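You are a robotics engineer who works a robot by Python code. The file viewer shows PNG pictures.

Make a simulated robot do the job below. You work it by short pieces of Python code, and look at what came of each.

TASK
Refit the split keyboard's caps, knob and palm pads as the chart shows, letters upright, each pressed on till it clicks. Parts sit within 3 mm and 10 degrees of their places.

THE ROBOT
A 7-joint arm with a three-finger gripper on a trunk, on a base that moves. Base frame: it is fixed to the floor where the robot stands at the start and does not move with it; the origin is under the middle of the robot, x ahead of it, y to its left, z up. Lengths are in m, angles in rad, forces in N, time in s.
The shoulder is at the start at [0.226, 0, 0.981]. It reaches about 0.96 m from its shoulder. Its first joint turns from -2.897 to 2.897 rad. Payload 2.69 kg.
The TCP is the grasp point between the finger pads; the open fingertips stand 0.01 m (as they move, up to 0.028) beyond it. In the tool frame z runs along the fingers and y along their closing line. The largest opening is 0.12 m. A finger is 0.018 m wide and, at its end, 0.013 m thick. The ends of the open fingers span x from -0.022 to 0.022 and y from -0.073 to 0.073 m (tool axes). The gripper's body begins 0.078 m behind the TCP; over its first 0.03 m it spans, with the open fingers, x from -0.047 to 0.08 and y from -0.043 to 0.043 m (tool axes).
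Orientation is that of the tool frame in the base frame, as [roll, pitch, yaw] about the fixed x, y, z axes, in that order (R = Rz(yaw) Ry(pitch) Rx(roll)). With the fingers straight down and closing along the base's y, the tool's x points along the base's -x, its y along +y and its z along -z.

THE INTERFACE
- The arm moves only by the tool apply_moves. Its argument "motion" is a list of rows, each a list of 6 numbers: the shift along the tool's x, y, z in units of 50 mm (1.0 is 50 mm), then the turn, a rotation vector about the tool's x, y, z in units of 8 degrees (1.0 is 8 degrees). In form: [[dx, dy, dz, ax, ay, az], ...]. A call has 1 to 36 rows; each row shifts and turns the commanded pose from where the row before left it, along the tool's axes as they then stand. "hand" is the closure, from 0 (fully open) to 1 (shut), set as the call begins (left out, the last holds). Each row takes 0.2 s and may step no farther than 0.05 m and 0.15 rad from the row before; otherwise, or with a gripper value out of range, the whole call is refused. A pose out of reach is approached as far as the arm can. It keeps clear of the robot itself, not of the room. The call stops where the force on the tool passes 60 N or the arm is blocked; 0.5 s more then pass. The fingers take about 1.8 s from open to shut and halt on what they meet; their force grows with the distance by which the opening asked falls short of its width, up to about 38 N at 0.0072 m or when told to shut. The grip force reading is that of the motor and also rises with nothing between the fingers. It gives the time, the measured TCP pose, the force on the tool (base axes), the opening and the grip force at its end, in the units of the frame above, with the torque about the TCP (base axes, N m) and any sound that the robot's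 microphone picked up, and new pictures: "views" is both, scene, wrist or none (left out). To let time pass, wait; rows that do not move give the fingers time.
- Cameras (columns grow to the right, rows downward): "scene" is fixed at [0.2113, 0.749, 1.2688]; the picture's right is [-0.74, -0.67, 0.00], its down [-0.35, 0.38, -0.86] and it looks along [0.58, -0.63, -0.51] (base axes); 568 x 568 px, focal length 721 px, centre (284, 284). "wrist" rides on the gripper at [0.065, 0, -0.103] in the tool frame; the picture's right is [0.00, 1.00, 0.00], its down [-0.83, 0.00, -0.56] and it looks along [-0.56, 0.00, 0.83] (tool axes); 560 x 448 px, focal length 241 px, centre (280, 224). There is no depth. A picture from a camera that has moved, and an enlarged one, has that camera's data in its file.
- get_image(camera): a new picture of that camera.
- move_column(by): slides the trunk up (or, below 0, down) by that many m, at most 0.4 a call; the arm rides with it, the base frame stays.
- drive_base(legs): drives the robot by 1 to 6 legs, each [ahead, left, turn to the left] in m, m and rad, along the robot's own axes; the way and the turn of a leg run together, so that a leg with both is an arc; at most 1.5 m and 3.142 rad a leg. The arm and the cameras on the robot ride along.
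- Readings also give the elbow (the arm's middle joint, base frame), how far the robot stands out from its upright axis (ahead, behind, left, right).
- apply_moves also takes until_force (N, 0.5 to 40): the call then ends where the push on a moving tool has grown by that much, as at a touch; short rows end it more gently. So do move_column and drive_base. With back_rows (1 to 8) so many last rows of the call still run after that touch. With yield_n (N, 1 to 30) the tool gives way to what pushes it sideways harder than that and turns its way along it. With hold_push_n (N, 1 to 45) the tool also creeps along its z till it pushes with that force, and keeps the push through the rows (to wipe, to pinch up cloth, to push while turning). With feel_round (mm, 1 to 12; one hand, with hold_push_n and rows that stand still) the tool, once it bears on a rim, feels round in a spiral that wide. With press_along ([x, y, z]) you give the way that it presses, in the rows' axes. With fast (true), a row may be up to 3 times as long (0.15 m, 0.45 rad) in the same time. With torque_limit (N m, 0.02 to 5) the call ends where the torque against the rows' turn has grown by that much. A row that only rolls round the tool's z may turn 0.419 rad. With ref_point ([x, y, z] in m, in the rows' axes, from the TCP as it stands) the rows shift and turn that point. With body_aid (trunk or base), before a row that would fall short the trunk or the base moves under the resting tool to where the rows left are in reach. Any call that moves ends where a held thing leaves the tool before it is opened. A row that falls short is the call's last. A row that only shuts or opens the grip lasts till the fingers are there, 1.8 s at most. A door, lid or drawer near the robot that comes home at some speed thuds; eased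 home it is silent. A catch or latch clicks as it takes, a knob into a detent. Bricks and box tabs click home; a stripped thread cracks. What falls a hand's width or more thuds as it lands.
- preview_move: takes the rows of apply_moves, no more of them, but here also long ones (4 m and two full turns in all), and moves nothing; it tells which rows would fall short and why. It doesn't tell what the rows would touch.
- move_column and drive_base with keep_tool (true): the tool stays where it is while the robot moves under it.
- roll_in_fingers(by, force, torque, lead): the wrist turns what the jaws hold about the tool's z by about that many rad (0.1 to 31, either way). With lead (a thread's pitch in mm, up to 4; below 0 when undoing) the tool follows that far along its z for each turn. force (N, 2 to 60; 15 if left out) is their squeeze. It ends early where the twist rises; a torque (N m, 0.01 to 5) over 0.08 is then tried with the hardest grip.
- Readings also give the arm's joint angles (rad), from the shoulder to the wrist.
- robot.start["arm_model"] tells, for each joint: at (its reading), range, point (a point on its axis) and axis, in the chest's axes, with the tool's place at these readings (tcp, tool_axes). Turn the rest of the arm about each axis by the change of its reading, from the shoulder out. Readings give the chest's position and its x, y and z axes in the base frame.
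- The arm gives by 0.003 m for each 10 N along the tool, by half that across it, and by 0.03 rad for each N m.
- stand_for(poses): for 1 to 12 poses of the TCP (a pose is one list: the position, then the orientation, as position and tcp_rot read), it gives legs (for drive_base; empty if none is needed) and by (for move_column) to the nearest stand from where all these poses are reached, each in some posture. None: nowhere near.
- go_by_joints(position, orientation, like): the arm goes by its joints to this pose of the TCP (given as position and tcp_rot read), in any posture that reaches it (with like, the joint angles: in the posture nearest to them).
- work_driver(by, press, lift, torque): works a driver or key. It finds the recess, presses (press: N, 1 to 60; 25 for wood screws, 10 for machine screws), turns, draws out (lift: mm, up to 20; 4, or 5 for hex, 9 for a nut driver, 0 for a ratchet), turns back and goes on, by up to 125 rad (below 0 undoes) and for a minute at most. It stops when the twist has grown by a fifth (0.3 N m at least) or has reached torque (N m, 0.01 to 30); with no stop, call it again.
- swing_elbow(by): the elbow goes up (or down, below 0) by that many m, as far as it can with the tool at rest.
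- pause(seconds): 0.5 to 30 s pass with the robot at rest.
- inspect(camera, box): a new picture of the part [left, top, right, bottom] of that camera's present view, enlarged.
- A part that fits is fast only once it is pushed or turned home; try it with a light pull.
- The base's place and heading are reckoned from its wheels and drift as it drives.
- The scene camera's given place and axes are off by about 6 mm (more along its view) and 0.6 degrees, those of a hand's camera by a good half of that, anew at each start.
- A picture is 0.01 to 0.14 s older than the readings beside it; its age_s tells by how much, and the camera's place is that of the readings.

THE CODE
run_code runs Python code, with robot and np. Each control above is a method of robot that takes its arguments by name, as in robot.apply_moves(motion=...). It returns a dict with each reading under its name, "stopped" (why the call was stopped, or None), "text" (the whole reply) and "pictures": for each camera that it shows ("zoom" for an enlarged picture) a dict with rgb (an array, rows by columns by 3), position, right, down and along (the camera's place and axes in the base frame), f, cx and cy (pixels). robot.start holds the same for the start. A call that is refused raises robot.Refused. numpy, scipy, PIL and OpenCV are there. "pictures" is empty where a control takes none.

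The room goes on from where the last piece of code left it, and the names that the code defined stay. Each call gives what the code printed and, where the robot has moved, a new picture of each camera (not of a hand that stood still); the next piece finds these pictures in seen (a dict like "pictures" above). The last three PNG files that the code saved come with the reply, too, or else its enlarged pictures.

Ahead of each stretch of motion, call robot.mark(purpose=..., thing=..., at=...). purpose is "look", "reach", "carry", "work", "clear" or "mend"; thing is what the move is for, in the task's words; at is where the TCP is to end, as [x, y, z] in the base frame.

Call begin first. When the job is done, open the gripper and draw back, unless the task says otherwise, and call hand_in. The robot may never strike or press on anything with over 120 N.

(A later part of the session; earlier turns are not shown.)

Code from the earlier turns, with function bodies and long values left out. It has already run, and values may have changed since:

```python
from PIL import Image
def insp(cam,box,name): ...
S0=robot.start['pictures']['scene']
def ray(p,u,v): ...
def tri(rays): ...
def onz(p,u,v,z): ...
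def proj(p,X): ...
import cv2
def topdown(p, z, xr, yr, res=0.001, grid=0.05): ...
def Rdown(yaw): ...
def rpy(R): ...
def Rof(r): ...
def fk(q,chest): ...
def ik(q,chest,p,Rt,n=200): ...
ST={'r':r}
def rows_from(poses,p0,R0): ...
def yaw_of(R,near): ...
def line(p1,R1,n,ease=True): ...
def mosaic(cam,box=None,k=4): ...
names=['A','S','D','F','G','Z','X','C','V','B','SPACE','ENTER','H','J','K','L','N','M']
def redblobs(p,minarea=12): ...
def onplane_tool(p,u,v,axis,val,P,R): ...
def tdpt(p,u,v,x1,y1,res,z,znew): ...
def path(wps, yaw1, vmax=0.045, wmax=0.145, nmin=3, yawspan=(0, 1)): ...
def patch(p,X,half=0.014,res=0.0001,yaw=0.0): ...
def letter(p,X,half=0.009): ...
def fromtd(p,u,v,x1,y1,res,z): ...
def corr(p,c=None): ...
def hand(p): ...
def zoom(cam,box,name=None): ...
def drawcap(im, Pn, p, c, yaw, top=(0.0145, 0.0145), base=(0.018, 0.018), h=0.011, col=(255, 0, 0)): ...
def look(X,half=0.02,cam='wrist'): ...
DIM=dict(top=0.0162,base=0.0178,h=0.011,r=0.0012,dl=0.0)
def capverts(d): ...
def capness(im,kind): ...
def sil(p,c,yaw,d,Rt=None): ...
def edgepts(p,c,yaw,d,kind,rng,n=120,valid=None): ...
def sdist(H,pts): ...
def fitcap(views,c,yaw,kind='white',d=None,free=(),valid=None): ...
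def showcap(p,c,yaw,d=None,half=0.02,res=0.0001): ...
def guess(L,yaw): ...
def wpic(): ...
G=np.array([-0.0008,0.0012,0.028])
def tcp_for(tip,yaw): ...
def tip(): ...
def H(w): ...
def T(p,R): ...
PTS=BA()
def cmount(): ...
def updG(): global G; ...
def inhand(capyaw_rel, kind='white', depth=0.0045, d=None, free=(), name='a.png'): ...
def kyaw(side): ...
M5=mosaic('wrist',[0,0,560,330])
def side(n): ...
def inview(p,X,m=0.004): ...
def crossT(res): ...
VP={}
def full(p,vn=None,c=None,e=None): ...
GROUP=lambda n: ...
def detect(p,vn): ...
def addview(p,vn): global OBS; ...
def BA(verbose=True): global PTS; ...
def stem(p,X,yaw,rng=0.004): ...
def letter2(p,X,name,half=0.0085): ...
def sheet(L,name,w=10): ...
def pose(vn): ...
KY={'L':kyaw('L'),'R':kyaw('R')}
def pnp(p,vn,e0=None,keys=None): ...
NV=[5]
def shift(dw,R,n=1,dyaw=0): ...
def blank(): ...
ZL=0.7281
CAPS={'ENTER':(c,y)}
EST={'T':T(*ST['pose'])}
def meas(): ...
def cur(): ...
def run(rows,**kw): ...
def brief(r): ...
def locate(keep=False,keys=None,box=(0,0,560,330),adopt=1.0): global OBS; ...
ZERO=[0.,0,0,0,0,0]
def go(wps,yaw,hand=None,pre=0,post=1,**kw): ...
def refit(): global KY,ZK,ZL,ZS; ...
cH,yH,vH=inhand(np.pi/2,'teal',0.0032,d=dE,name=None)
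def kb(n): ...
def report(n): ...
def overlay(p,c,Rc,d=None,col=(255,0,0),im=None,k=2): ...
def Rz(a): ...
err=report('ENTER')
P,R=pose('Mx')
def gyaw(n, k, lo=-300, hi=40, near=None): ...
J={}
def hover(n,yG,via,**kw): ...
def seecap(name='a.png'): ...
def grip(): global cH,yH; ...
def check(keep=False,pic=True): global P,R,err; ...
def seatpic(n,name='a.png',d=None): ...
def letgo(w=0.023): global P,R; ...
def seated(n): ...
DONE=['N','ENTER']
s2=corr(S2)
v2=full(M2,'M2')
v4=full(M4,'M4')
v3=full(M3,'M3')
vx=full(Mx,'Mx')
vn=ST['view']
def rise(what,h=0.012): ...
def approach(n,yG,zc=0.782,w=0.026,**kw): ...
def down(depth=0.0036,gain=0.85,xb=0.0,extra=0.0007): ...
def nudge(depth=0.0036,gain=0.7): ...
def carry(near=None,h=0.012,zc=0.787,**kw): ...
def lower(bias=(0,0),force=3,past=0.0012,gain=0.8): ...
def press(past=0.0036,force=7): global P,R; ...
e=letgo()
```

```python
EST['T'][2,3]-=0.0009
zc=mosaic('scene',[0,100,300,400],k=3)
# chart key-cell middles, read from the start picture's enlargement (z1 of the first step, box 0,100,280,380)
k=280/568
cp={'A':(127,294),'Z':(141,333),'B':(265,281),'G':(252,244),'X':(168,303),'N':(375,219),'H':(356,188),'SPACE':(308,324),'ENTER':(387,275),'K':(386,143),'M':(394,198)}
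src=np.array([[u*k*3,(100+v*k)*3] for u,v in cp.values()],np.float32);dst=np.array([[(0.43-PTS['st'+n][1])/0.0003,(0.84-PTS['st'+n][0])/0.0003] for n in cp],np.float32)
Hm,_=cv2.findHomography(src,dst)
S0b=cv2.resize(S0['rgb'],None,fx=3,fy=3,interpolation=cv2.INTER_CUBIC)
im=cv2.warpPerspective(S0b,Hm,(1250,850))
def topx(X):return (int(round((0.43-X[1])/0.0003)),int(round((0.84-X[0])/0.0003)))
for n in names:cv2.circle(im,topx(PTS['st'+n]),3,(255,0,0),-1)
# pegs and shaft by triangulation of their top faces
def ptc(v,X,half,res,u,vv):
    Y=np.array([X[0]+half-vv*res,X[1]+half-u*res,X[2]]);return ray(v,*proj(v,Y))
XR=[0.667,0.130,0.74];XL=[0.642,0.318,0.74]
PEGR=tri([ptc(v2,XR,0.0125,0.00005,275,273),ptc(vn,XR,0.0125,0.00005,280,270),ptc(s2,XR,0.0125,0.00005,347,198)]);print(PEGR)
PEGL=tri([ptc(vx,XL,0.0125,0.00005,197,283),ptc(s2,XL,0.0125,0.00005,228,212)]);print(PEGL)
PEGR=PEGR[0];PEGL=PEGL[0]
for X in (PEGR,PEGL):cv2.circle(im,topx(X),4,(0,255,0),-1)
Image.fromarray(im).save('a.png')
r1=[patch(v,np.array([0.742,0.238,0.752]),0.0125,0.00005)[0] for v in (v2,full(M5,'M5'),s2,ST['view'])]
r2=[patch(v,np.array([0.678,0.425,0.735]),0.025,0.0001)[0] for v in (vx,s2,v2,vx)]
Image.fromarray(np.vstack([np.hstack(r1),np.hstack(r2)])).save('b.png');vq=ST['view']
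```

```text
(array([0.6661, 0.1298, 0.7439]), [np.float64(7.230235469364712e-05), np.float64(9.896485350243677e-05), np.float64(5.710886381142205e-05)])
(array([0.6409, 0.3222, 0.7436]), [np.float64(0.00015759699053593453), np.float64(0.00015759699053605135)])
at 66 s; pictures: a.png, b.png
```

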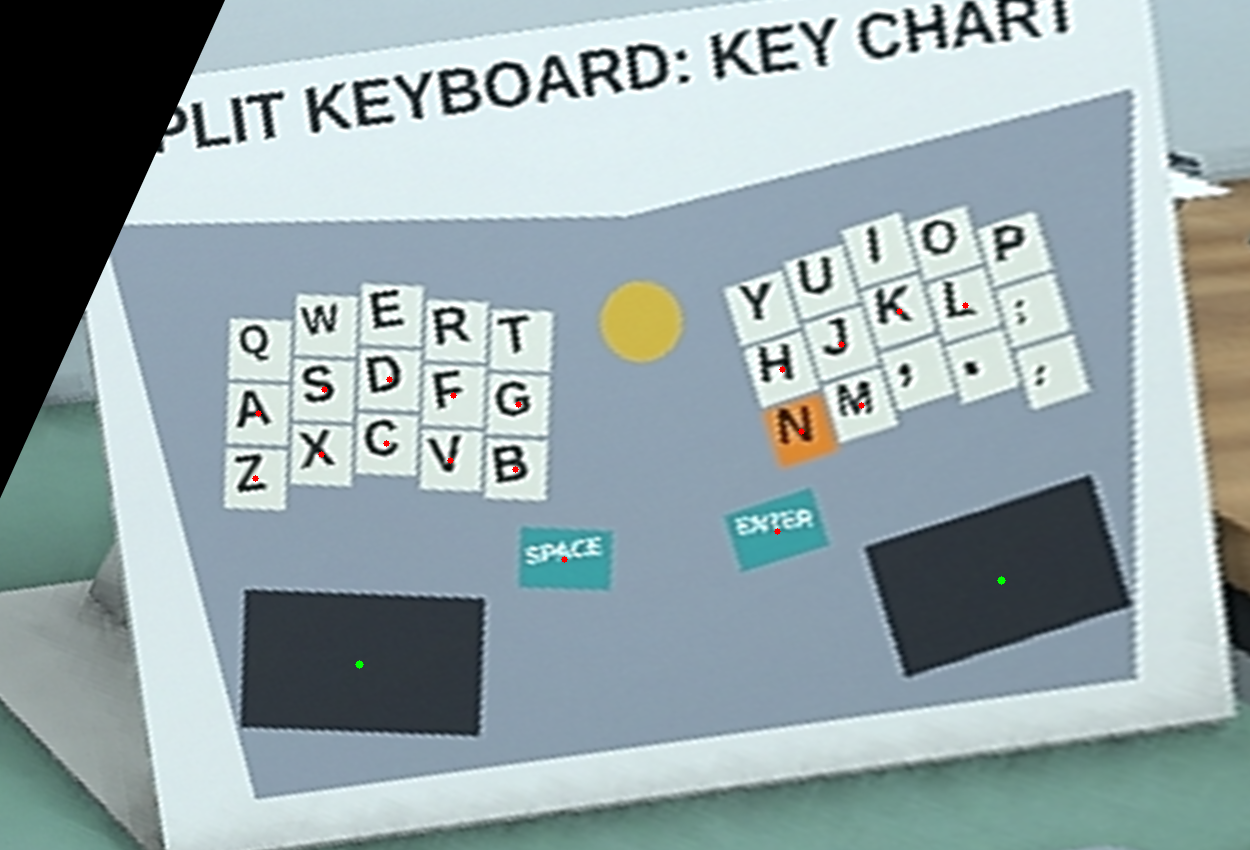

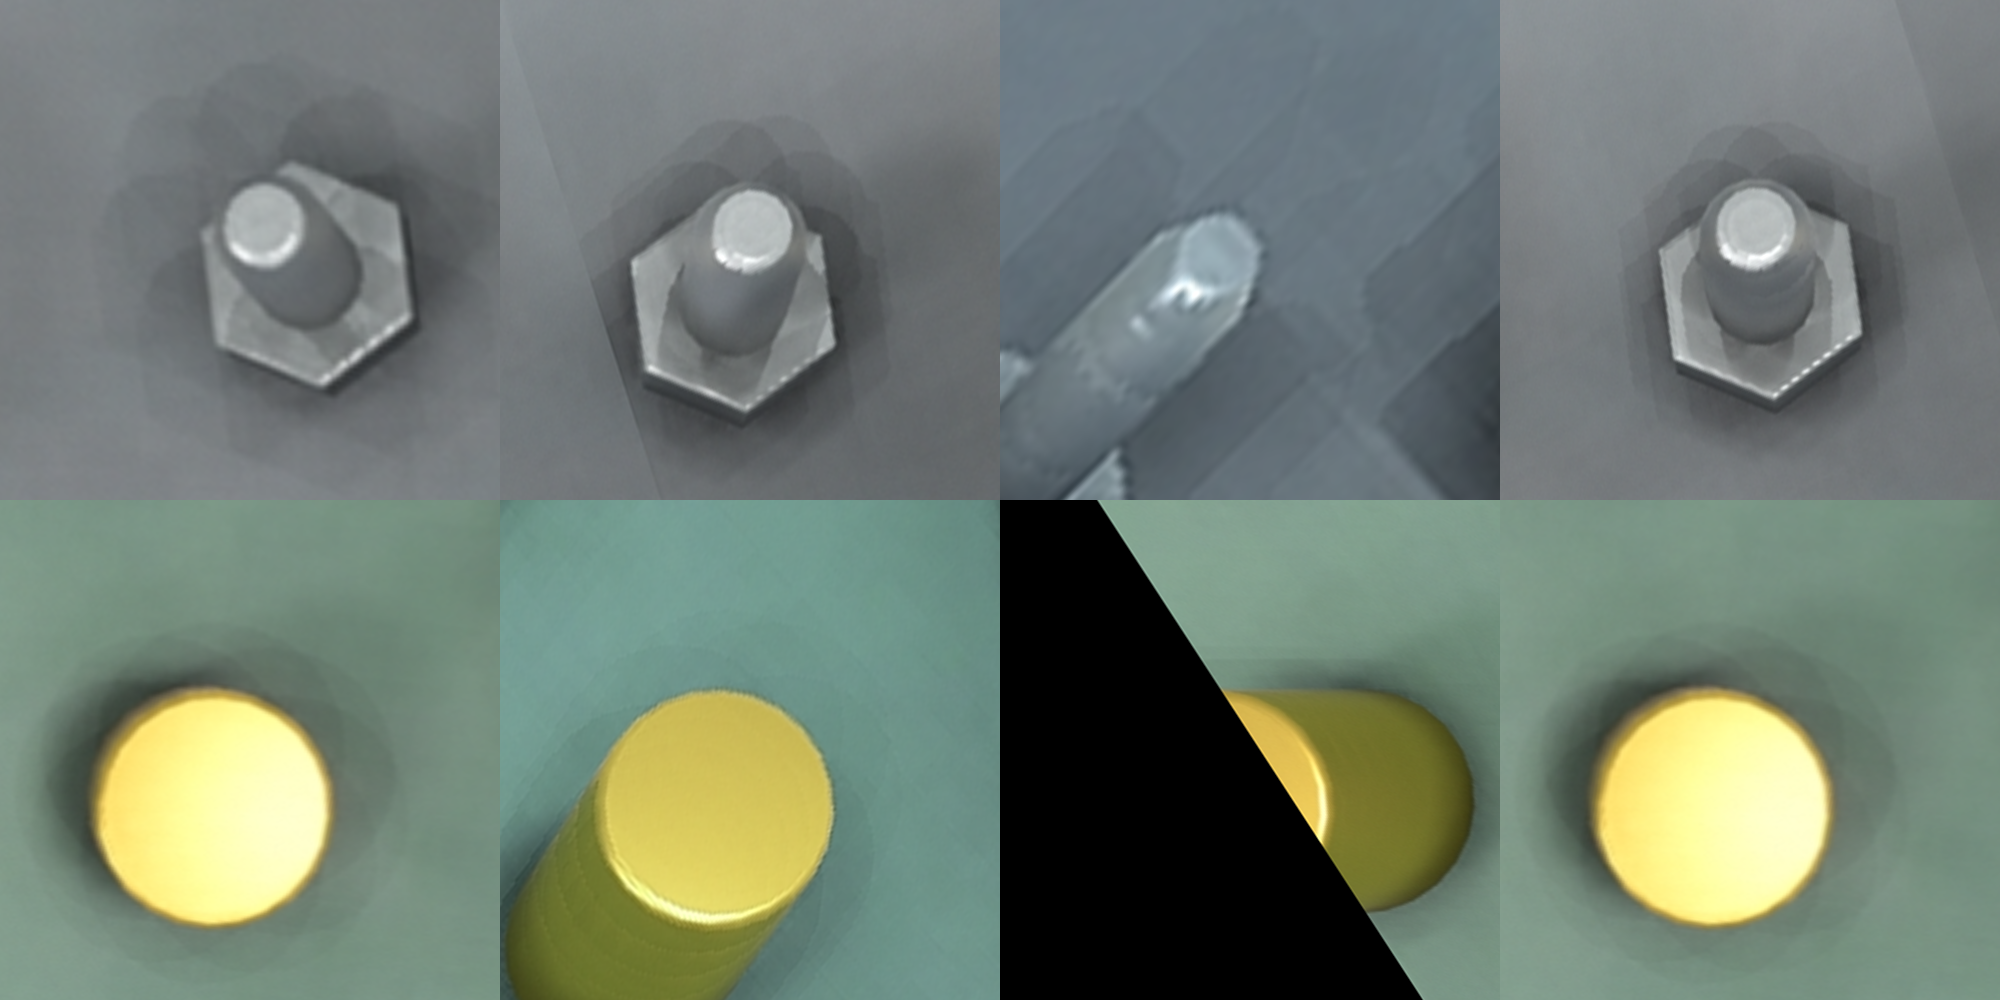

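```python
XS=[0.742,0.238,0.752];XK=[0.678,0.425,0.735]
SH=tri([ptc(v2,XS,0.0125,0.00005,264,223),ptc(full(M5,'M5'),XS,0.0125,0.00005,253,229),ptc(s2,XS,0.0125,0.00005,218,252),ptc(vq,XS,0.0125,0.00005,256,226)]);print(SH);SH=SH[0]
KN=tri([ptc(vx,XK,0.025,0.0001,214,310),ptc(s2,XK,0.025,0.0001,217,305)]);print(KN);KN=KN[0]
_capverts=capverts;_capness=capness
def capverts(d):
    if 'pad' not in d:return _capverts(d)
    out=[];an=np.radians([0,22.5,45,67.5,90]);r=d['r'];e=d['e']
    for ins,dz in ((e,0),(e*0.293,-e*0.293),(0,-e),(0,-d['h']+e),(e*0.293,-d['h']+e*0.293),(e,-d['h'])):
        for k,(sx,sy) in enumerate(((1,1),(-1,1),(-1,-1),(1,-1))):
            for a in an+k*np.pi/2:
                out.append([sx*(d['W']/2-r)+(r-ins)*np.cos(a),sy*(d['L']/2-r)+(r-ins)*np.sin(a),dz])
    return np.array(out)
def capness(im,kind):
    if kind=='pad':
        f=cv2.GaussianBlur(im.astype(np.float32),(0,0),1.0);return -(f[...,1]-0.5*f[...,0]-0.5*f[...,2])/(f.sum(-1)+10)*1.5
    if kind=='gold':
        f=cv2.GaussianBlur(im.astype(np.float32),(0,0),1.0);return (f[...,0]-f[...,2])/(f.sum(-1)+10)
    return _capness(im,kind)
dP=dict(pad=1,W=0.042,L=0.072,h=0.013,r=0.006,e=0.004)
c=np.array([0.6985,-0.0135,0.7315]);y=np.radians(90)
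for it in range(2):
    c,y,dP,q=fitcap([v2,v3,v4,s2],c,y,'pad',d=dP,free=('z','W','L','h','e'));print(c,np.degrees(y),dP,q)
cP,yPad=c,y
Image.fromarray(np.hstack([showcap(v,c,y,dP,0.05,0.0002) for v in (v2,v3,s2)])).save('a.png')
```

```text
(array([0.7438, 0.2377, 0.7501]), [np.float64(4.392607840135289e-06), np.float64(7.349758274964248e-05), np.float64(4.432730541377936e-05), np.float64(3.580973823782804e-05)])
(array([0.672 , 0.4286, 0.7355]), [np.float64(1.3906720395781396e-05), np.float64(1.3906720395759798e-05)])
[ 0.6982 -0.0144  0.73  ] 89.96798885398232 {'pad': 1, 'W': np.float64(0.04063194651803028), 'L': np.float64(0.07065587028384493), 'h': np.float64(0.008181870075505625), 'r': 0.006, 'e': np.float64(7.778495306222824e-05)} (428, 0.73)
[ 0.6982 -0.0144  0.73  ] 89.96047229646548 {'pad': 1, 'W': np.float64(0.040624605658524646), 'L': np.float64(0.0706513264356833), 'h': np.float64(0.008149071281933611), 'r': 0.006, 'e': np.float64(4.9200328393430026e-05)} (428, 0.74)
at 66 s; pictures: a.png
```

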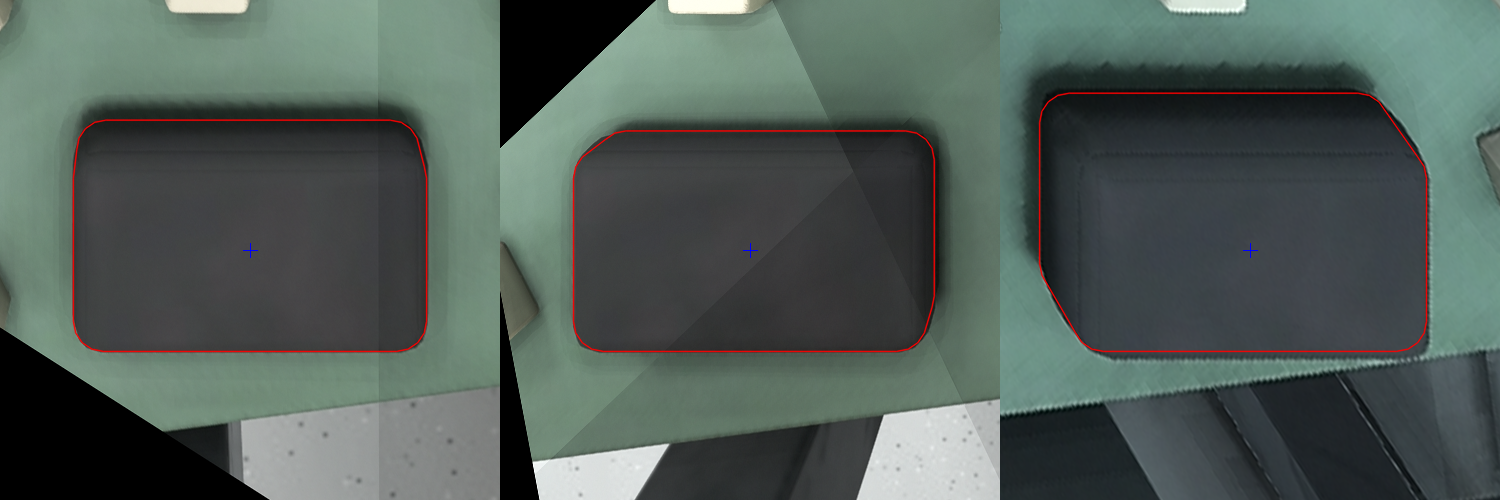

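```python
dP=dict(pad=1,W=0.042,L=0.072,h=0.014,r=0.006,e=0.004)
cP[2]=ZL-DIM['h']+0.014
cP,yPad,dP,q=fitcap([v2,v3,v4,s2],cP,yPad,'pad',d=dP,free=('W','L','e'));print(cP,np.degrees(yPad),dP,q)
rise("M cap")
yG=yPad-np.pi/2;t0=tip()
robot.mark(purpose="reach",thing="palm pad",at=list(tcp_for(cP-[0,0,0.009],yG)))
r=go([[t0[0]-0.003,t0[1]-0.025,0.78],[cP[0],cP[1]+0.014,0.772],cP+[0,0,0.009]],yG,hand=H(0.053),yawspan=(0,0.88))
def seepad():
    P,R=locate(box=(0,0,560,345),adopt=0.6);v=ST['view']
    c2,y2,_,q=fitcap([v],cP,yPad,'pad',d=dP)
    Image.fromarray(showcap(v,cP,yPad,dP,0.06,0.0002)).save('a.png')
    print('fit-known',(c2-cP)*1000,np.degrees(y2-yPad),q,'rel',(R.T@(cP-P)-G)*1000,list(ST['det']));return P,R
P,R=seepad()
```

```text
[ 0.6985 -0.0146  0.7326] 89.95640522725114 {'pad': 1, 'W': np.float64(0.042419862605952985), 'L': np.float64(0.07161887894045656), 'h': 0.014, 'r': 0.006, 'e': np.float64(0.005777961120522192)} (406, 1.3)
t 66.5 pos [0.7182, 0.1727, 0.7896] yaw -73.0 F [-0.3, -0.9, 0.0] T [0.01, 0.0, 0.0] w 0.0019 gf 0.0 q [1.086, 1.799, -1.6, 2.007, -1.375, 1.456, -0.965]
  >> stopped in row 1: the held thing left the tool; the commanded pose is now the measured one
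  meas-est [0. 0. 0.]
t 69.3 pos [0.7, -0.0145, 0.77] yaw 0.2 F [-0.4, -0.1, 0.0] T [0.02, -0.01, -0.03] w 0.0522 gf 0.0 q [1.431, 1.658, -1.574, 1.89, -1.489, 1.536, -2.69]
  meas-est [ 0.9812  1.3038 -1.0885]
  rows 12
pnp M32 10 rms 0.042 mm; corr [ 0.5896 -0.6525  0.6649  0.9583 -0.7573 -0.6854] sd [0.074  0.0592 0.1248] []
  true-est [ 2.2731  0.1505 -0.7257] [ 4.1998 -3.742   4.1351]
fit-known [0.0174 0.1015 0.    ] 0.017634517072386977 (120, 1.67) rel [ 2.412  -0.2973  8.2642] ['LK', 'LO', 'LP', 'LS', 'stK', 'stL', 'K_.', 'K_/', 'K_I', 'LD']
at 69 s; pictures: scene, wrist, a.png
```

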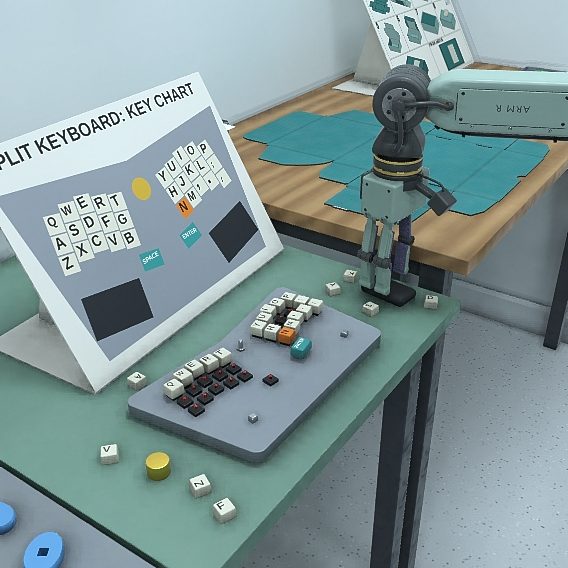

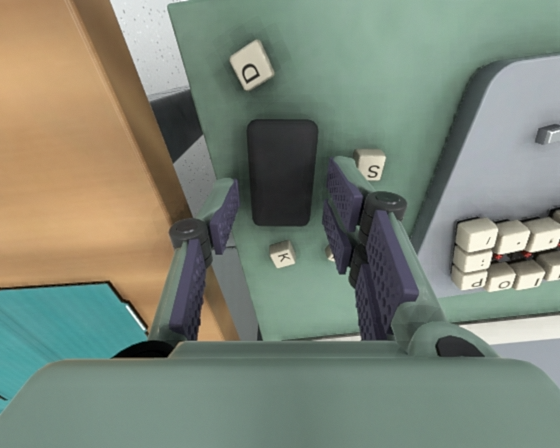

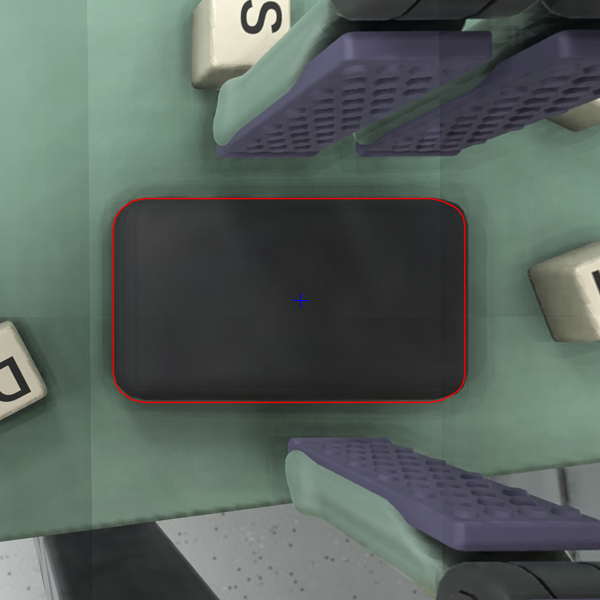

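```python
o=R.T@(cP-P)-G
d=np.array([o[0]*0.6,o[1]*0.6,o[2]+0.0095])
r=run([list(d*[0.8,0.8,0.5]/0.05)+[0,0,0],list(d*[0.2,0.2,0.5]/0.05)+[0,0,0]])
r=run([ZERO],hand=H(0.033))
P,R=seepad()
zs=corr(look(PTS['stM']+[0,0,0.008],0.03,'scene'));Image.fromarray(overlay(zs,np.r_[PTS['stM'][:2],ZK],Rz(KY['R']),k=1)).save('b.png')
```

```text
t 70.2 pos [0.6986, -0.014, 0.753] yaw 0.2 F [0.6, -0.6, -0.5] T [0.01, 0.02, 0.0] w 0.0522 gf 0.0 q [1.433, 1.639, -1.604, 1.897, -1.517, 1.515, -2.686]
  meas-est [0.0895 2.0302 0.3932]
t 71.6 pos [0.6985, -0.0139, 0.753] yaw 0.2 F [1.4, -0.5, -0.3] T [-0.02, -0.01, 0.02] w 0.0403 gf 37.3 q [1.433, 1.639, -1.604, 1.897, -1.517, 1.515, -2.686]
  >> mean force: [0.01, 0.19, -0.13]
  meas-est [-0.0326  2.1312  0.3792]
pnp M33 9 rms 0.049 mm; corr [-0.4163 -2.0136  0.0584  0.4348 -0.1293 -0.145 ] sd [0.0639 0.0557 0.1217] []
  true-est [ 0.7231 -0.174   0.3977] [-0.5826  0.2553 -0.6203]
fit-known [0.0509 0.0614 0.    ] 0.31632977073547663 (88, 1.52) rel [ 0.7756  0.1228 -8.8103] ['LK', 'LO', 'LP', 'LS', 'stK', 'stL', 'K_.', 'K_/', 'LD']
at 72 s; pictures: scene, wrist, a.png, b.png
```

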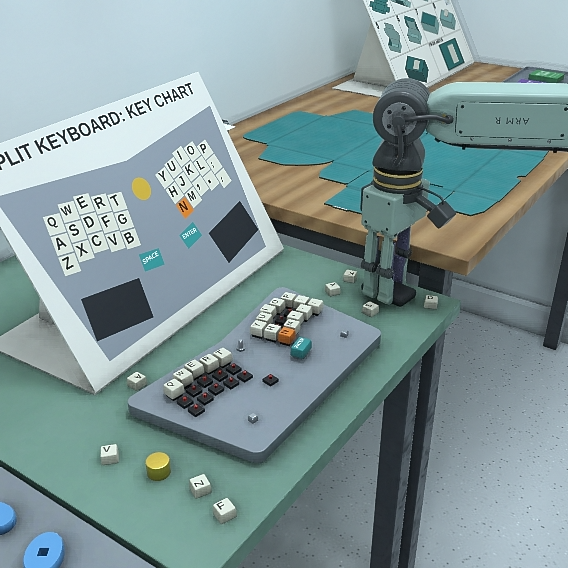

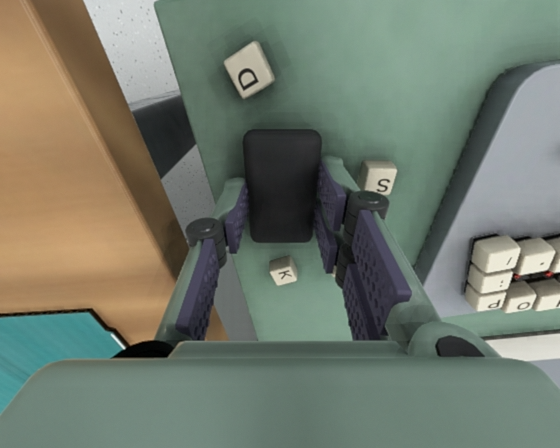

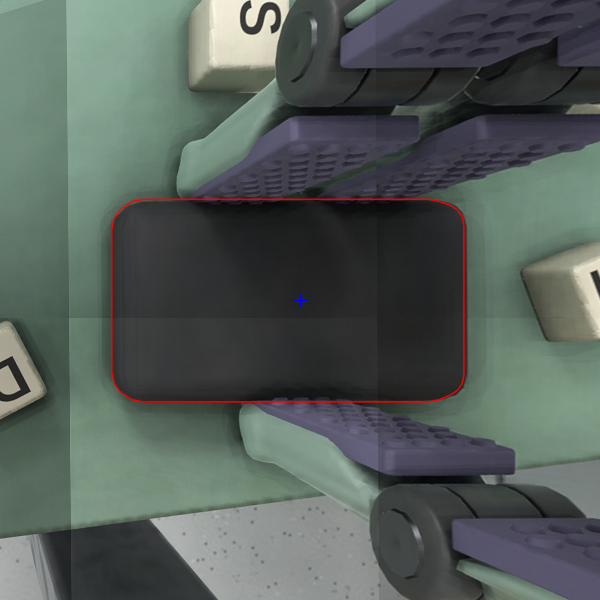

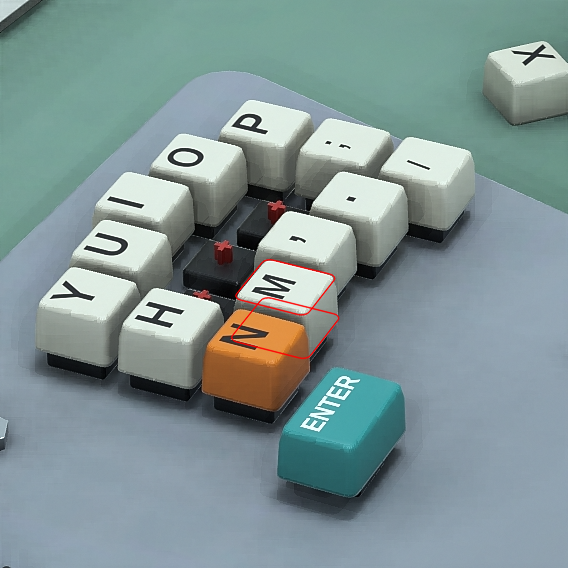

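```python
cH=R.T@(cP-P);yH=yPad-yaw_of(R,ST['yaw'])
yP=KY['R']-yH;print(np.degrees([yH,yP]))
tp=PEGR+[0,0,0.014+0.005]-Rdown(yP)@(cH-G);t0=tip()
robot.mark(purpose="carry",thing="palm pad",at=list(tcp_for(tp-[0,0,0.013],yP)))
r=go([t0+[0,0.002,0.024],[t0[0]-0.012,t0[1]+0.04,0.772],[tp[0]+0.002,tp[1]-0.012,0.768],tp+[0,0,0.004],tp],yP,yawspan=(0.12,0.88))
def checkpad(peg,s):
    global P,R,err
    P,R=locate(keys=kb,box=(0,0,560,345),adopt=0.6);cW=P+R@cH;err=cW+R[:,2]*0.014-peg
    print('bottom-peg top mm',err*1000,'tilt',R[:2,2],'yaw err',np.degrees(yaw_of(R,ST['yaw'])+yH-KY[s]),list(ST['det']))
    zs=corr(look(peg,0.04,'scene'));Image.fromarray(overlay(zs,cW,R@np.diag([-1.,1,-1])@Rz(yH),dP,k=1)).save('b.png')
    Image.fromarray(showcap(ST['view'],cW,yaw_of(R,ST['yaw'])+yH,dP,0.06,0.0002)).save('a.png')
checkpad(PEGR,'R')
```

```text
[ 89.7982 -72.157 ]
t 74.6 pos [0.6645, 0.1298, 0.7822] yaw -72.3 F [0.0, -0.2, -0.1] T [-0.04, -0.03, 0.0] w 0.0403 gf 36.3 q [1.292, 1.787, -1.583, 2.168, -1.395, 1.447, -1.021]
  meas-est [-1.7036  0.8514 -0.8607]
  rows 14
pnp M34 11 rms 0.069 mm; corr [-0.6575 -0.0608 -0.2852 -1.2196  0.1524 -0.1942] sd [0.1028 0.1125 0.2185] []
  true-est [-1.3832 -1.0713 -0.8423] [-3.3637  6.4532 -2.3052]
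bottom-peg top mm [-1.6004 -1.1853  4.1554] tilt [-0.0065 -0.0034] yaw err -0.13233069098107073 ['LO', 'LP', 'LU', 'LY', 'stJ', 'stK', 'stL', 'K_,', 'K_I', 'K_H', 'K_M']
at 75 s; pictures: scene, wrist, b.png, a.png
```

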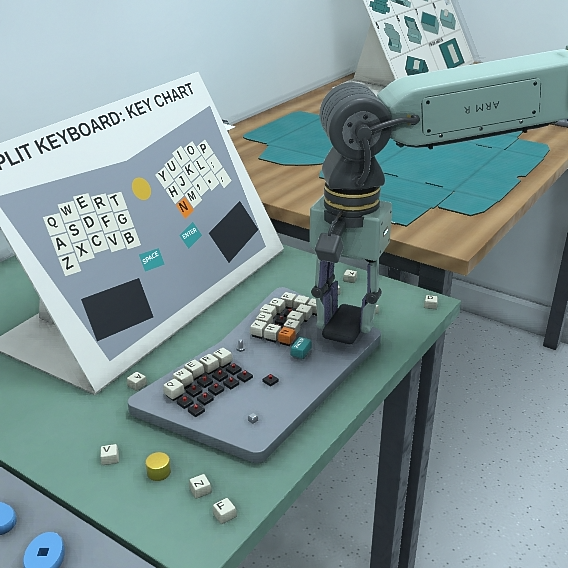

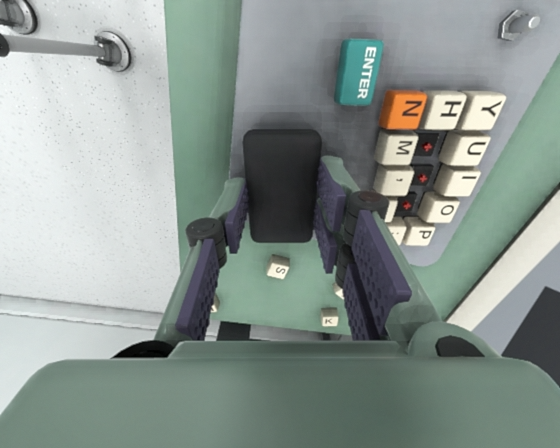

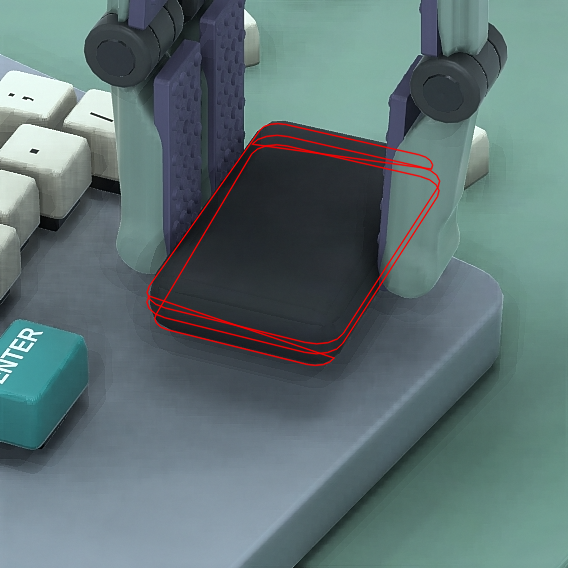

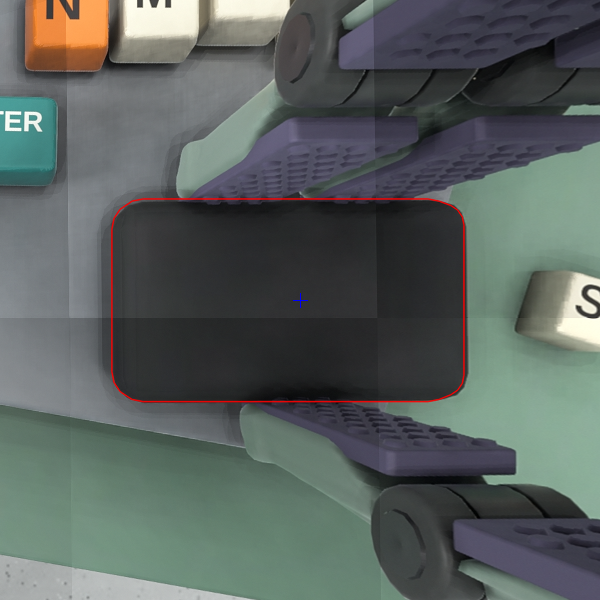

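```python
robot.mark(purpose="work",thing="palm pad",at=list(P-err-[0,0,0.0085]))
r=run(shift([-err[0]*0.8,-err[1]*0.8,-0.0025],R,1)+shift([0,0,-0.007],R,3)+shift([0,0,-0.006],R,4),until_force=10)
checkpad(PEGR,'R')
```

```text
t 77.0 pos [0.6657, 0.1297, 0.7711] yaw -72.2 F [-0.9, 0.1, -0.2] T [0.01, -0.05, 0.01] w 0.0403 gf 36.4 q [1.285, 1.773, -1.607, 2.171, -1.426, 1.428, -1.012]
  >> heard: snap
  >> stopped in row 8: the force on the tool changed by as much as was asked; the commanded pose now lies on the row's line, as far along as the tool got
  meas-est [0. 0. 0.]
pnp M35 12 rms 0.07 mm; corr [ 0.3727 -0.929  -1.2684 -1.1791  0.3549 -0.4803] sd [0.0908 0.0988 0.1938] []
  true-est [ 1.0302 -1.7843 -0.446 ] [ 0.7247 -8.8029  1.8362]
bottom-peg top mm [ 0.2868 -0.1161 -6.8907] tilt [ 0.0024 -0.0026] yaw err -0.027452417692767593 ['LO', 'LP', 'LU', 'LY', 'stJ', 'stK', 'stL', 'K_,', 'K_.', 'K_I', 'K_H', 'K_M']
at 77 s; pictures: scene, wrist, b.png, a.png
```

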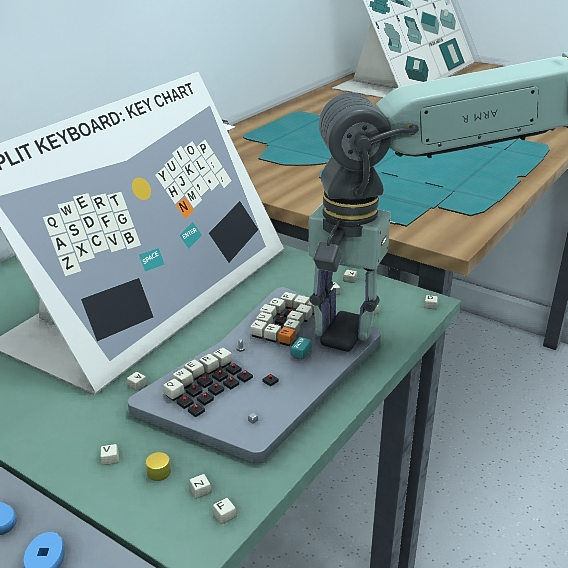

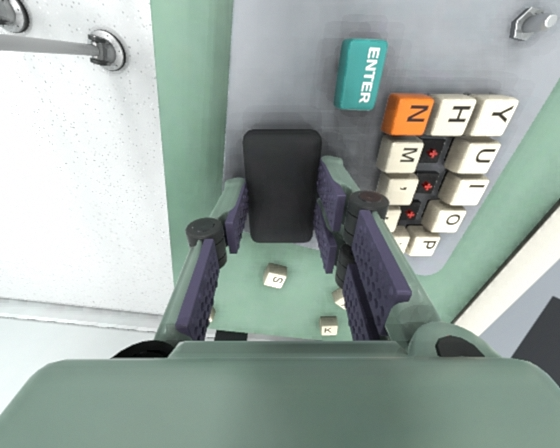

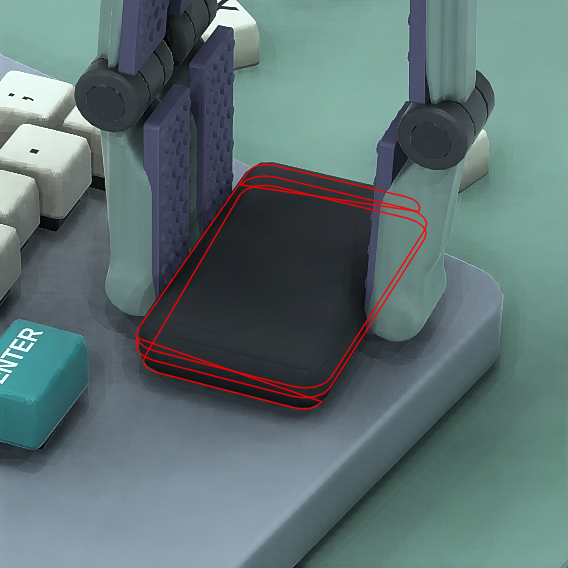

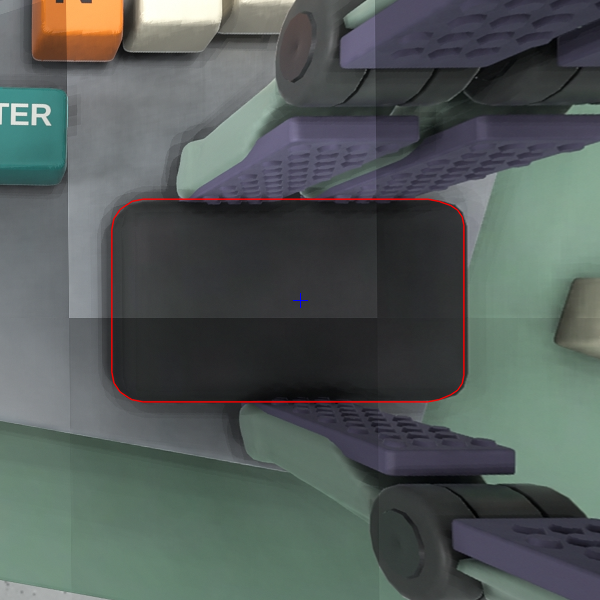

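```python
r=run(shift([0,0,0.0012],R,1)+[ZERO]*2)
fz=r['contact_force'][2]
print(r['text'].split('mean force')[-1][:40])
```

```text
t 77.7 pos [0.6657, 0.1297, 0.7711] yaw -72.2 F [-0.3, 0.9, -3.6] T [0.0, -0.05, 0.01] w 0.0403 gf 36.7 q [1.286, 1.773, -1.607, 2.173, -1.426, 1.428, -1.012]
  >> mean force: [0.18, -0.2, -1.77]
  meas-est [-0.6663  1.0766 -0.9356]
: [0.18, -0.2, -1.77]
ft_torque: [0.0, -
at 78 s; pictures: scene, wrist
```

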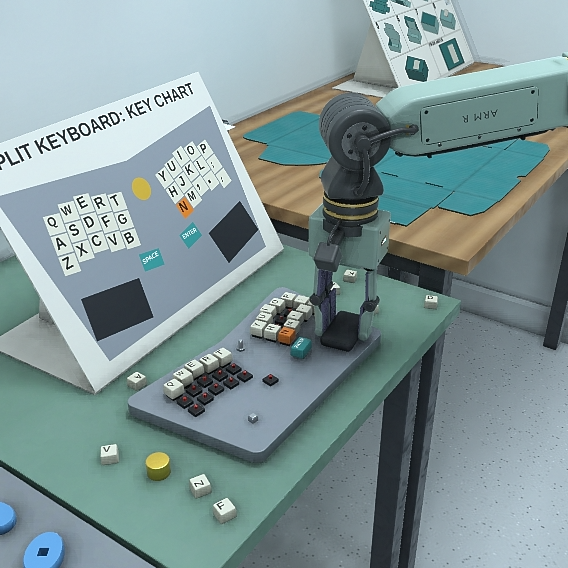

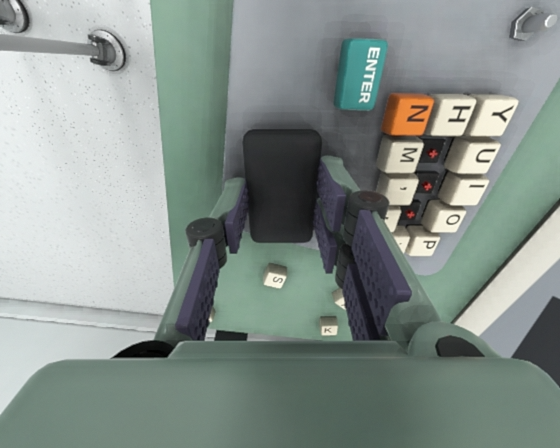

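```python
DONE.append('padR')
def seecap(name='a.png'):
    n=J['n'];c,y=CAPS[n]
    P,R=locate(box=(0,0,560,345),adopt=0.6)
    v=full(look(c),None,None,VP['M%d'%NV[0]])
    c2,y2,_,q=fitcap([v],c,y);c2,y2,_,q=fitcap([v],c2,y2);c3,_,_,_=fitcap([v],c2,y2,free=('z',))
    J['off']=R.T@(c2-P)-G;J['c']=c2;J['dyaw']=(y2-J['rel']-yaw_of(R,ST['yaw'])+np.pi)%(2*np.pi)-np.pi
    J['moved']=np.linalg.norm(c2-c)>0.0015 or q[0]<80 or q[1]>1.5
    print('cap moved',(c2-c)*1000,round(np.degrees(y2-y),1),q,'free z',round((c3[2]-c2[2])*1000,2),'| rel to tips',J['off']*1000,'dyaw',round(np.degrees(J['dyaw']),2),list(ST['det']))
    Image.fromarray(showcap(v,c2,y2,None,0.025,0.0001)).save(name)
def down(depth=0.0034,gain=0.6,xb=0.0,extra=0.0003):
    o=J['off']
    d=np.array([(o[0]-xb)*gain,o[1]*gain,o[2]+depth+extra])
    a=-J['dyaw']/np.radians(8) if abs(J['dyaw'])>np.radians(1) else 0
    run([list(np.array([d[0]*0.8,d[1]*0.8,d[2]*0.45])/0.05)+[0,0,a],list(np.array([d[0]*0.2,d[1]*0.2,d[2]*0.55])/0.05)+[0,0,0],ZERO])
    seecap();o=J['off']
    return (not J['moved']) and abs(o[0]-xb)<0.0016 and abs(o[1])<0.003 and -0.0008<-o[2]-depth<0.0007
P,R=cur();robot.mark(purpose="clear",thing="palm pad",at=list(P+[0,0,0.022]))
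r=run([ZERO]+shift([0,0,0.022],R,1),hand=H(0.048))
approach('K',gyaw('K',-2))
```

```text
t 79.0 pos [0.6662, 0.1279, 0.7956] yaw -72.2 F [-0.1, -0.1, 0.6] T [0.03, 0.02, -0.01] w 0.0465 gf 0.0 q [1.288, 1.803, -1.559, 2.157, -1.37, 1.463, -1.025]
  meas-est [-0.2135 -0.7796  0.4505]
t 81.2 pos [0.7686, -0.0123, 0.7653] yaw -69.5 F [0.3, -0.3, 0.4] T [-0.01, 0.02, 0.02] w 0.0249 gf 0.0 q [1.236, 1.707, -1.655, 1.642, -1.44, 1.489, -1.538]
  meas-est [ 2.743   1.0425 -3.0885]
  rows 9
pnp M36 4 rms 0.021 mm; corr [-0.2949 -0.8034 -0.807  -0.1495  0.3134  1.2971] sd [0.0779 0.0911 0.1772] []
  true-est [ 3.4228 -0.7729 -3.7975] [-4.5883  7.9104 -4.255 ]
cap moved [-0.1245  0.0288  0.    ] 0.5 (120, 0.58) free z 0.32 | rel to tips [ 2.0473 -2.7344  5.2238] dyaw 0.77 ['LK', 'LS', 'LX', 'LD']
at 81 s; pictures: scene, wrist, a.png
```

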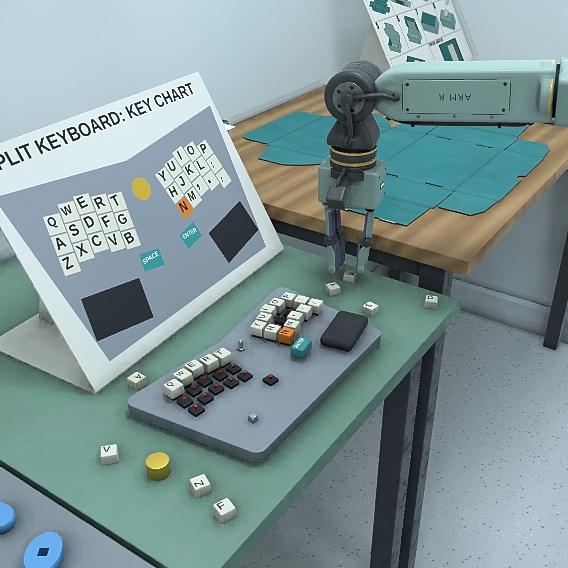

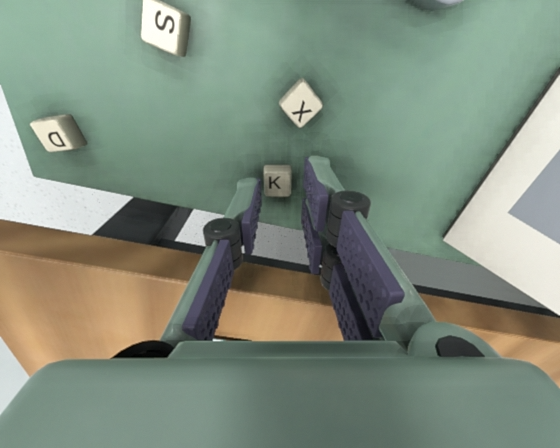

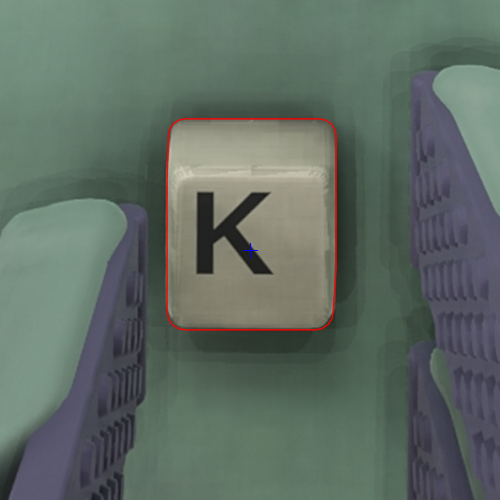

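```python
ok=down(extra=0.0008,gain=0.7)
if ok:print(grip())
```

```text
t 81.8 pos [0.7646, -0.0119, 0.7576] yaw -69.4 F [0.4, 0.3, -0.3] T [-0.01, -0.03, 0.01] w 0.0249 gf 0.0 q [1.246, 1.7, -1.663, 1.662, -1.45, 1.477, -1.529]
  meas-est [-1.0057  1.132   1.2947]
pnp M37 4 rms 0.023 mm; corr [ 0.1477 -0.1048 -1.6829  0.4676 -0.8462 -0.6289] sd [0.0703 0.0812 0.1672] []
  true-est [ 0.0518 -0.132   0.1061] [-0.7454 -1.5847  0.1461]
cap moved [-0.2359 -0.005   0.    ] -0.1 (120, 0.33) free z -0.02 | rel to tips [ 0.0288  0.2174 -2.5834] dyaw 0.1 ['LK', 'LS', 'LX', 'LD']
at 82 s; pictures: scene, wrist, a.png
```

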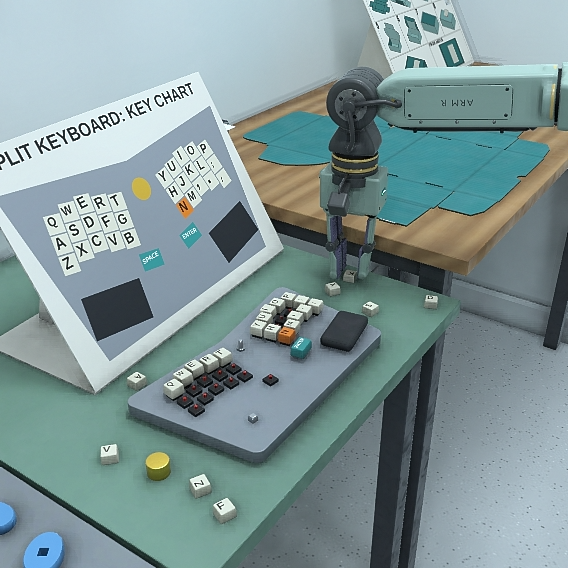

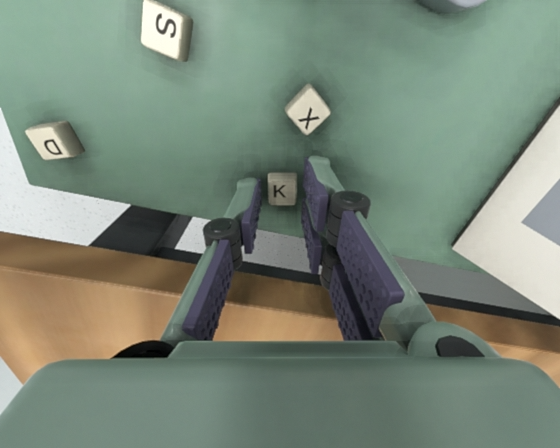

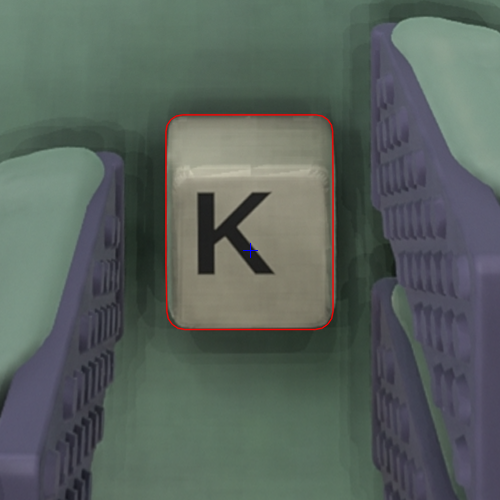

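```python
def down(depth=0.0034):
    P,R=cur();d=R.T@(J['c']-P)-G+[0,0,depth]
    a=-J['dyaw']/np.radians(8) if abs(J['dyaw'])>np.radians(1) else 0
    run([list(d*[0.8,0.8,0.45]/0.05)+[0,0,a],list(d*[0.2,0.2,0.55]/0.05)+[0,0,0],ZERO])
    seecap();o=J['off']
    return (not J['moved']) and abs(o[0])<0.0016 and abs(o[1])<0.003 and -0.0007<-o[2]-depth<0.0007
ok=nudge(0.0034)
if ok and grip():carry()
```

```text
t 82.2 pos [0.7656, -0.0114, 0.7559] yaw -69.5 F [-0.6, 0.4, 0.1] T [-0.02, 0.01, 0.02] w 0.0249 gf 0.0 q [1.246, 1.698, -1.665, 1.662, -1.452, 1.477, -1.529]
  meas-est [-0.8538  1.6964 -0.2189]
pnp M38 4 rms 0.035 mm; corr [ 0.7494 -0.7303  0.0698  0.0475 -0.7126 -0.2253] sd [0.0698 0.0795 0.1658] []
  true-est [-0.0239 -0.1932 -0.2213] [ 2.6902  2.0834 -0.5352]
cap moved [-0.2569  0.0693  0.    ] -0.1 (120, 0.52) free z -0.16 | rel to tips [ 0.119   0.3379 -3.6641] dyaw 0.16 ['LK', 'LS', 'LX', 'LD']
t 83.2 pos [0.7657, -0.0114, 0.7559] yaw -69.5 F [-0.3, 0.4, 0.4] T [-0.01, 0.0, 0.01] w 0.0177 gf 34.2 q [1.246, 1.698, -1.665, 1.662, -1.452, 1.477, -1.529]
  >> mean force: [-0.17, -0.11, 0.3]
  meas-est [-0.7839  1.8631 -0.0854]
in hand [ 0.1718  0.3168 -3.6641] yaw -178.79 (120, 1.35)
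in hand [-0.4048  0.4299 -2.4762] yaw -179.23 (120, 0.96)
t 87.0 pos [0.7463, 0.1623, 0.7948] yaw -163.2 F [1.2, -0.6, -0.6] T [0.01, 0.04, 0.0] w 0.0177 gf 34.4 q [1.049, 1.913, -1.689, 1.906, -1.279, 1.353, 0.508]
  meas-est [-0.7489  1.8778  0.733 ]
  rows 18
pnp M39 16 rms 0.055 mm; corr [ 0.7528  0.4914 -0.7707 -0.7659 -0.0136 -1.3117] sd [0.0772 0.0556 0.1246] []
  true-est [0.032  0.8647 0.7089] [-1.3808  1.3031  5.7042]
bottom-stem mm [-0.0141  0.8168 12.7087] above home 16.33 tilt [-0.0013 -0.0014] yaw err 0.33
at 87 s; pictures: scene, wrist, a.png, b.png
```

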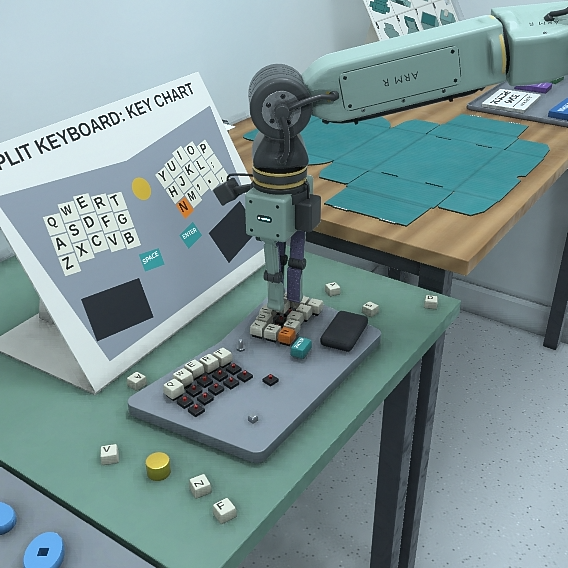

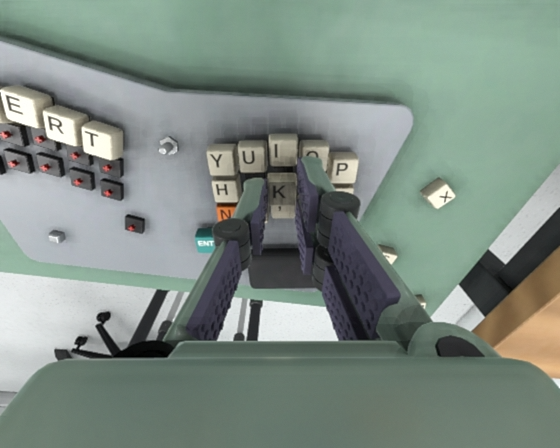

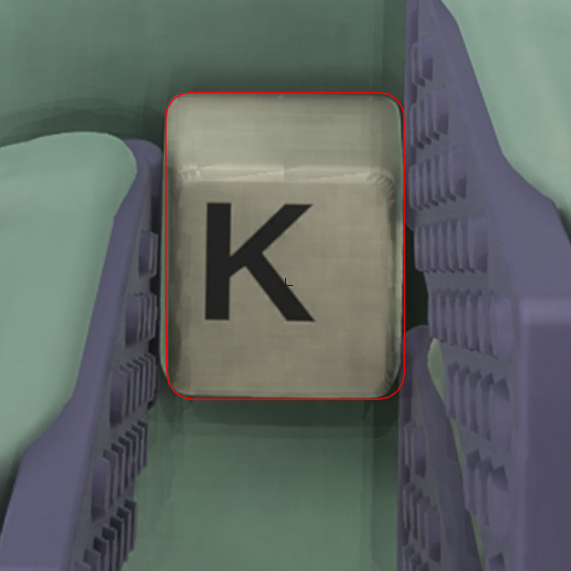

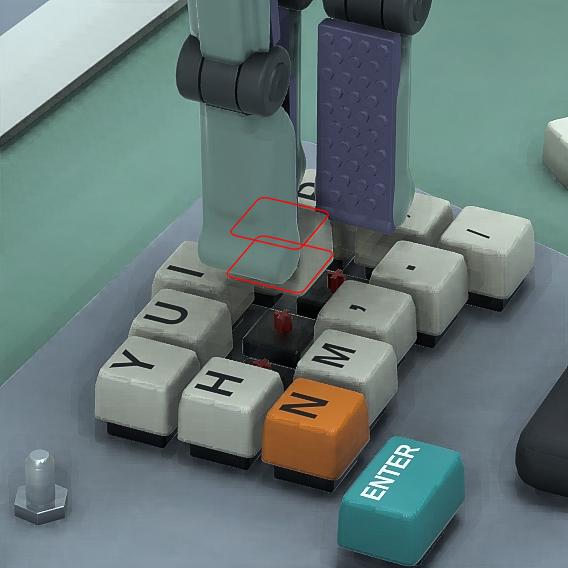

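```python
def press(past=0.0034,force=7):
    global P,R
    n=J['n'];t=P+R@G;z=t[2]-ZK;d=(PTS['st'+n]-t)*[0.6,0.6,0]
    robot.mark(purpose="work",thing=n+" cap",at=list(P+d-[0,0,z+0.002]))
    r=run([ZERO]+shift(d-[0,0,z-0.001],R,1)+shift([0,0,-0.001-past],R,3),hand=H(0.005),until_force=force)
    P,R=locate(keys=kb,box=(0,0,560,345),adopt=1.0 if r['stopped'] else 0.3);print('tips vs seated tops mm',((P+R@G)[2]-ZK)*1000)
    ok='snap' in r['text']
    if ok:seated(n)
    return ok
def finish():
    hh=(P+R@cH)[2]-ZK
    if 'snap' in ST['r']['text']:print('snapped in the grip');return 'held'
    if np.linalg.norm(err[:2])>0.0011 or hh>0.0043:print('not released');return False
    e=letgo()
    if e is None or e>0.001:print('check the cap');return False
    return press()
r=lower(gain=0.7);print(finish())
```

```text
t 89.2 pos [0.745, 0.1614, 0.7827] yaw -163.2 F [-0.3, 1.1, -0.2] T [0.03, -0.01, 0.01] w 0.0177 gf 34.3 q [1.049, 1.897, -1.712, 1.916, -1.302, 1.333, 0.515]
  >> stopped in row 8: the force on the tool changed by as much as was asked; the commanded pose now lies on the row's line, as far along as the tool got
  meas-est [0. 0. 0.]
pnp M40 15 rms 0.061 mm; corr [-0.1843  0.285  -0.4106 -1.7004 -0.0636  0.0559] sd [0.0703 0.0523 0.1264] []
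  true-est [ 0.1276 -1.0319 -0.1006] [ 0.3989 -0.8194  0.7593]
bottom-stem mm [-1.6531  0.1008  0.0958] above home 3.72 tilt [-0.0005 -0.001 ] yaw err 0.37
not released
False
at 89 s; pictures: scene, wrist, b.png
```

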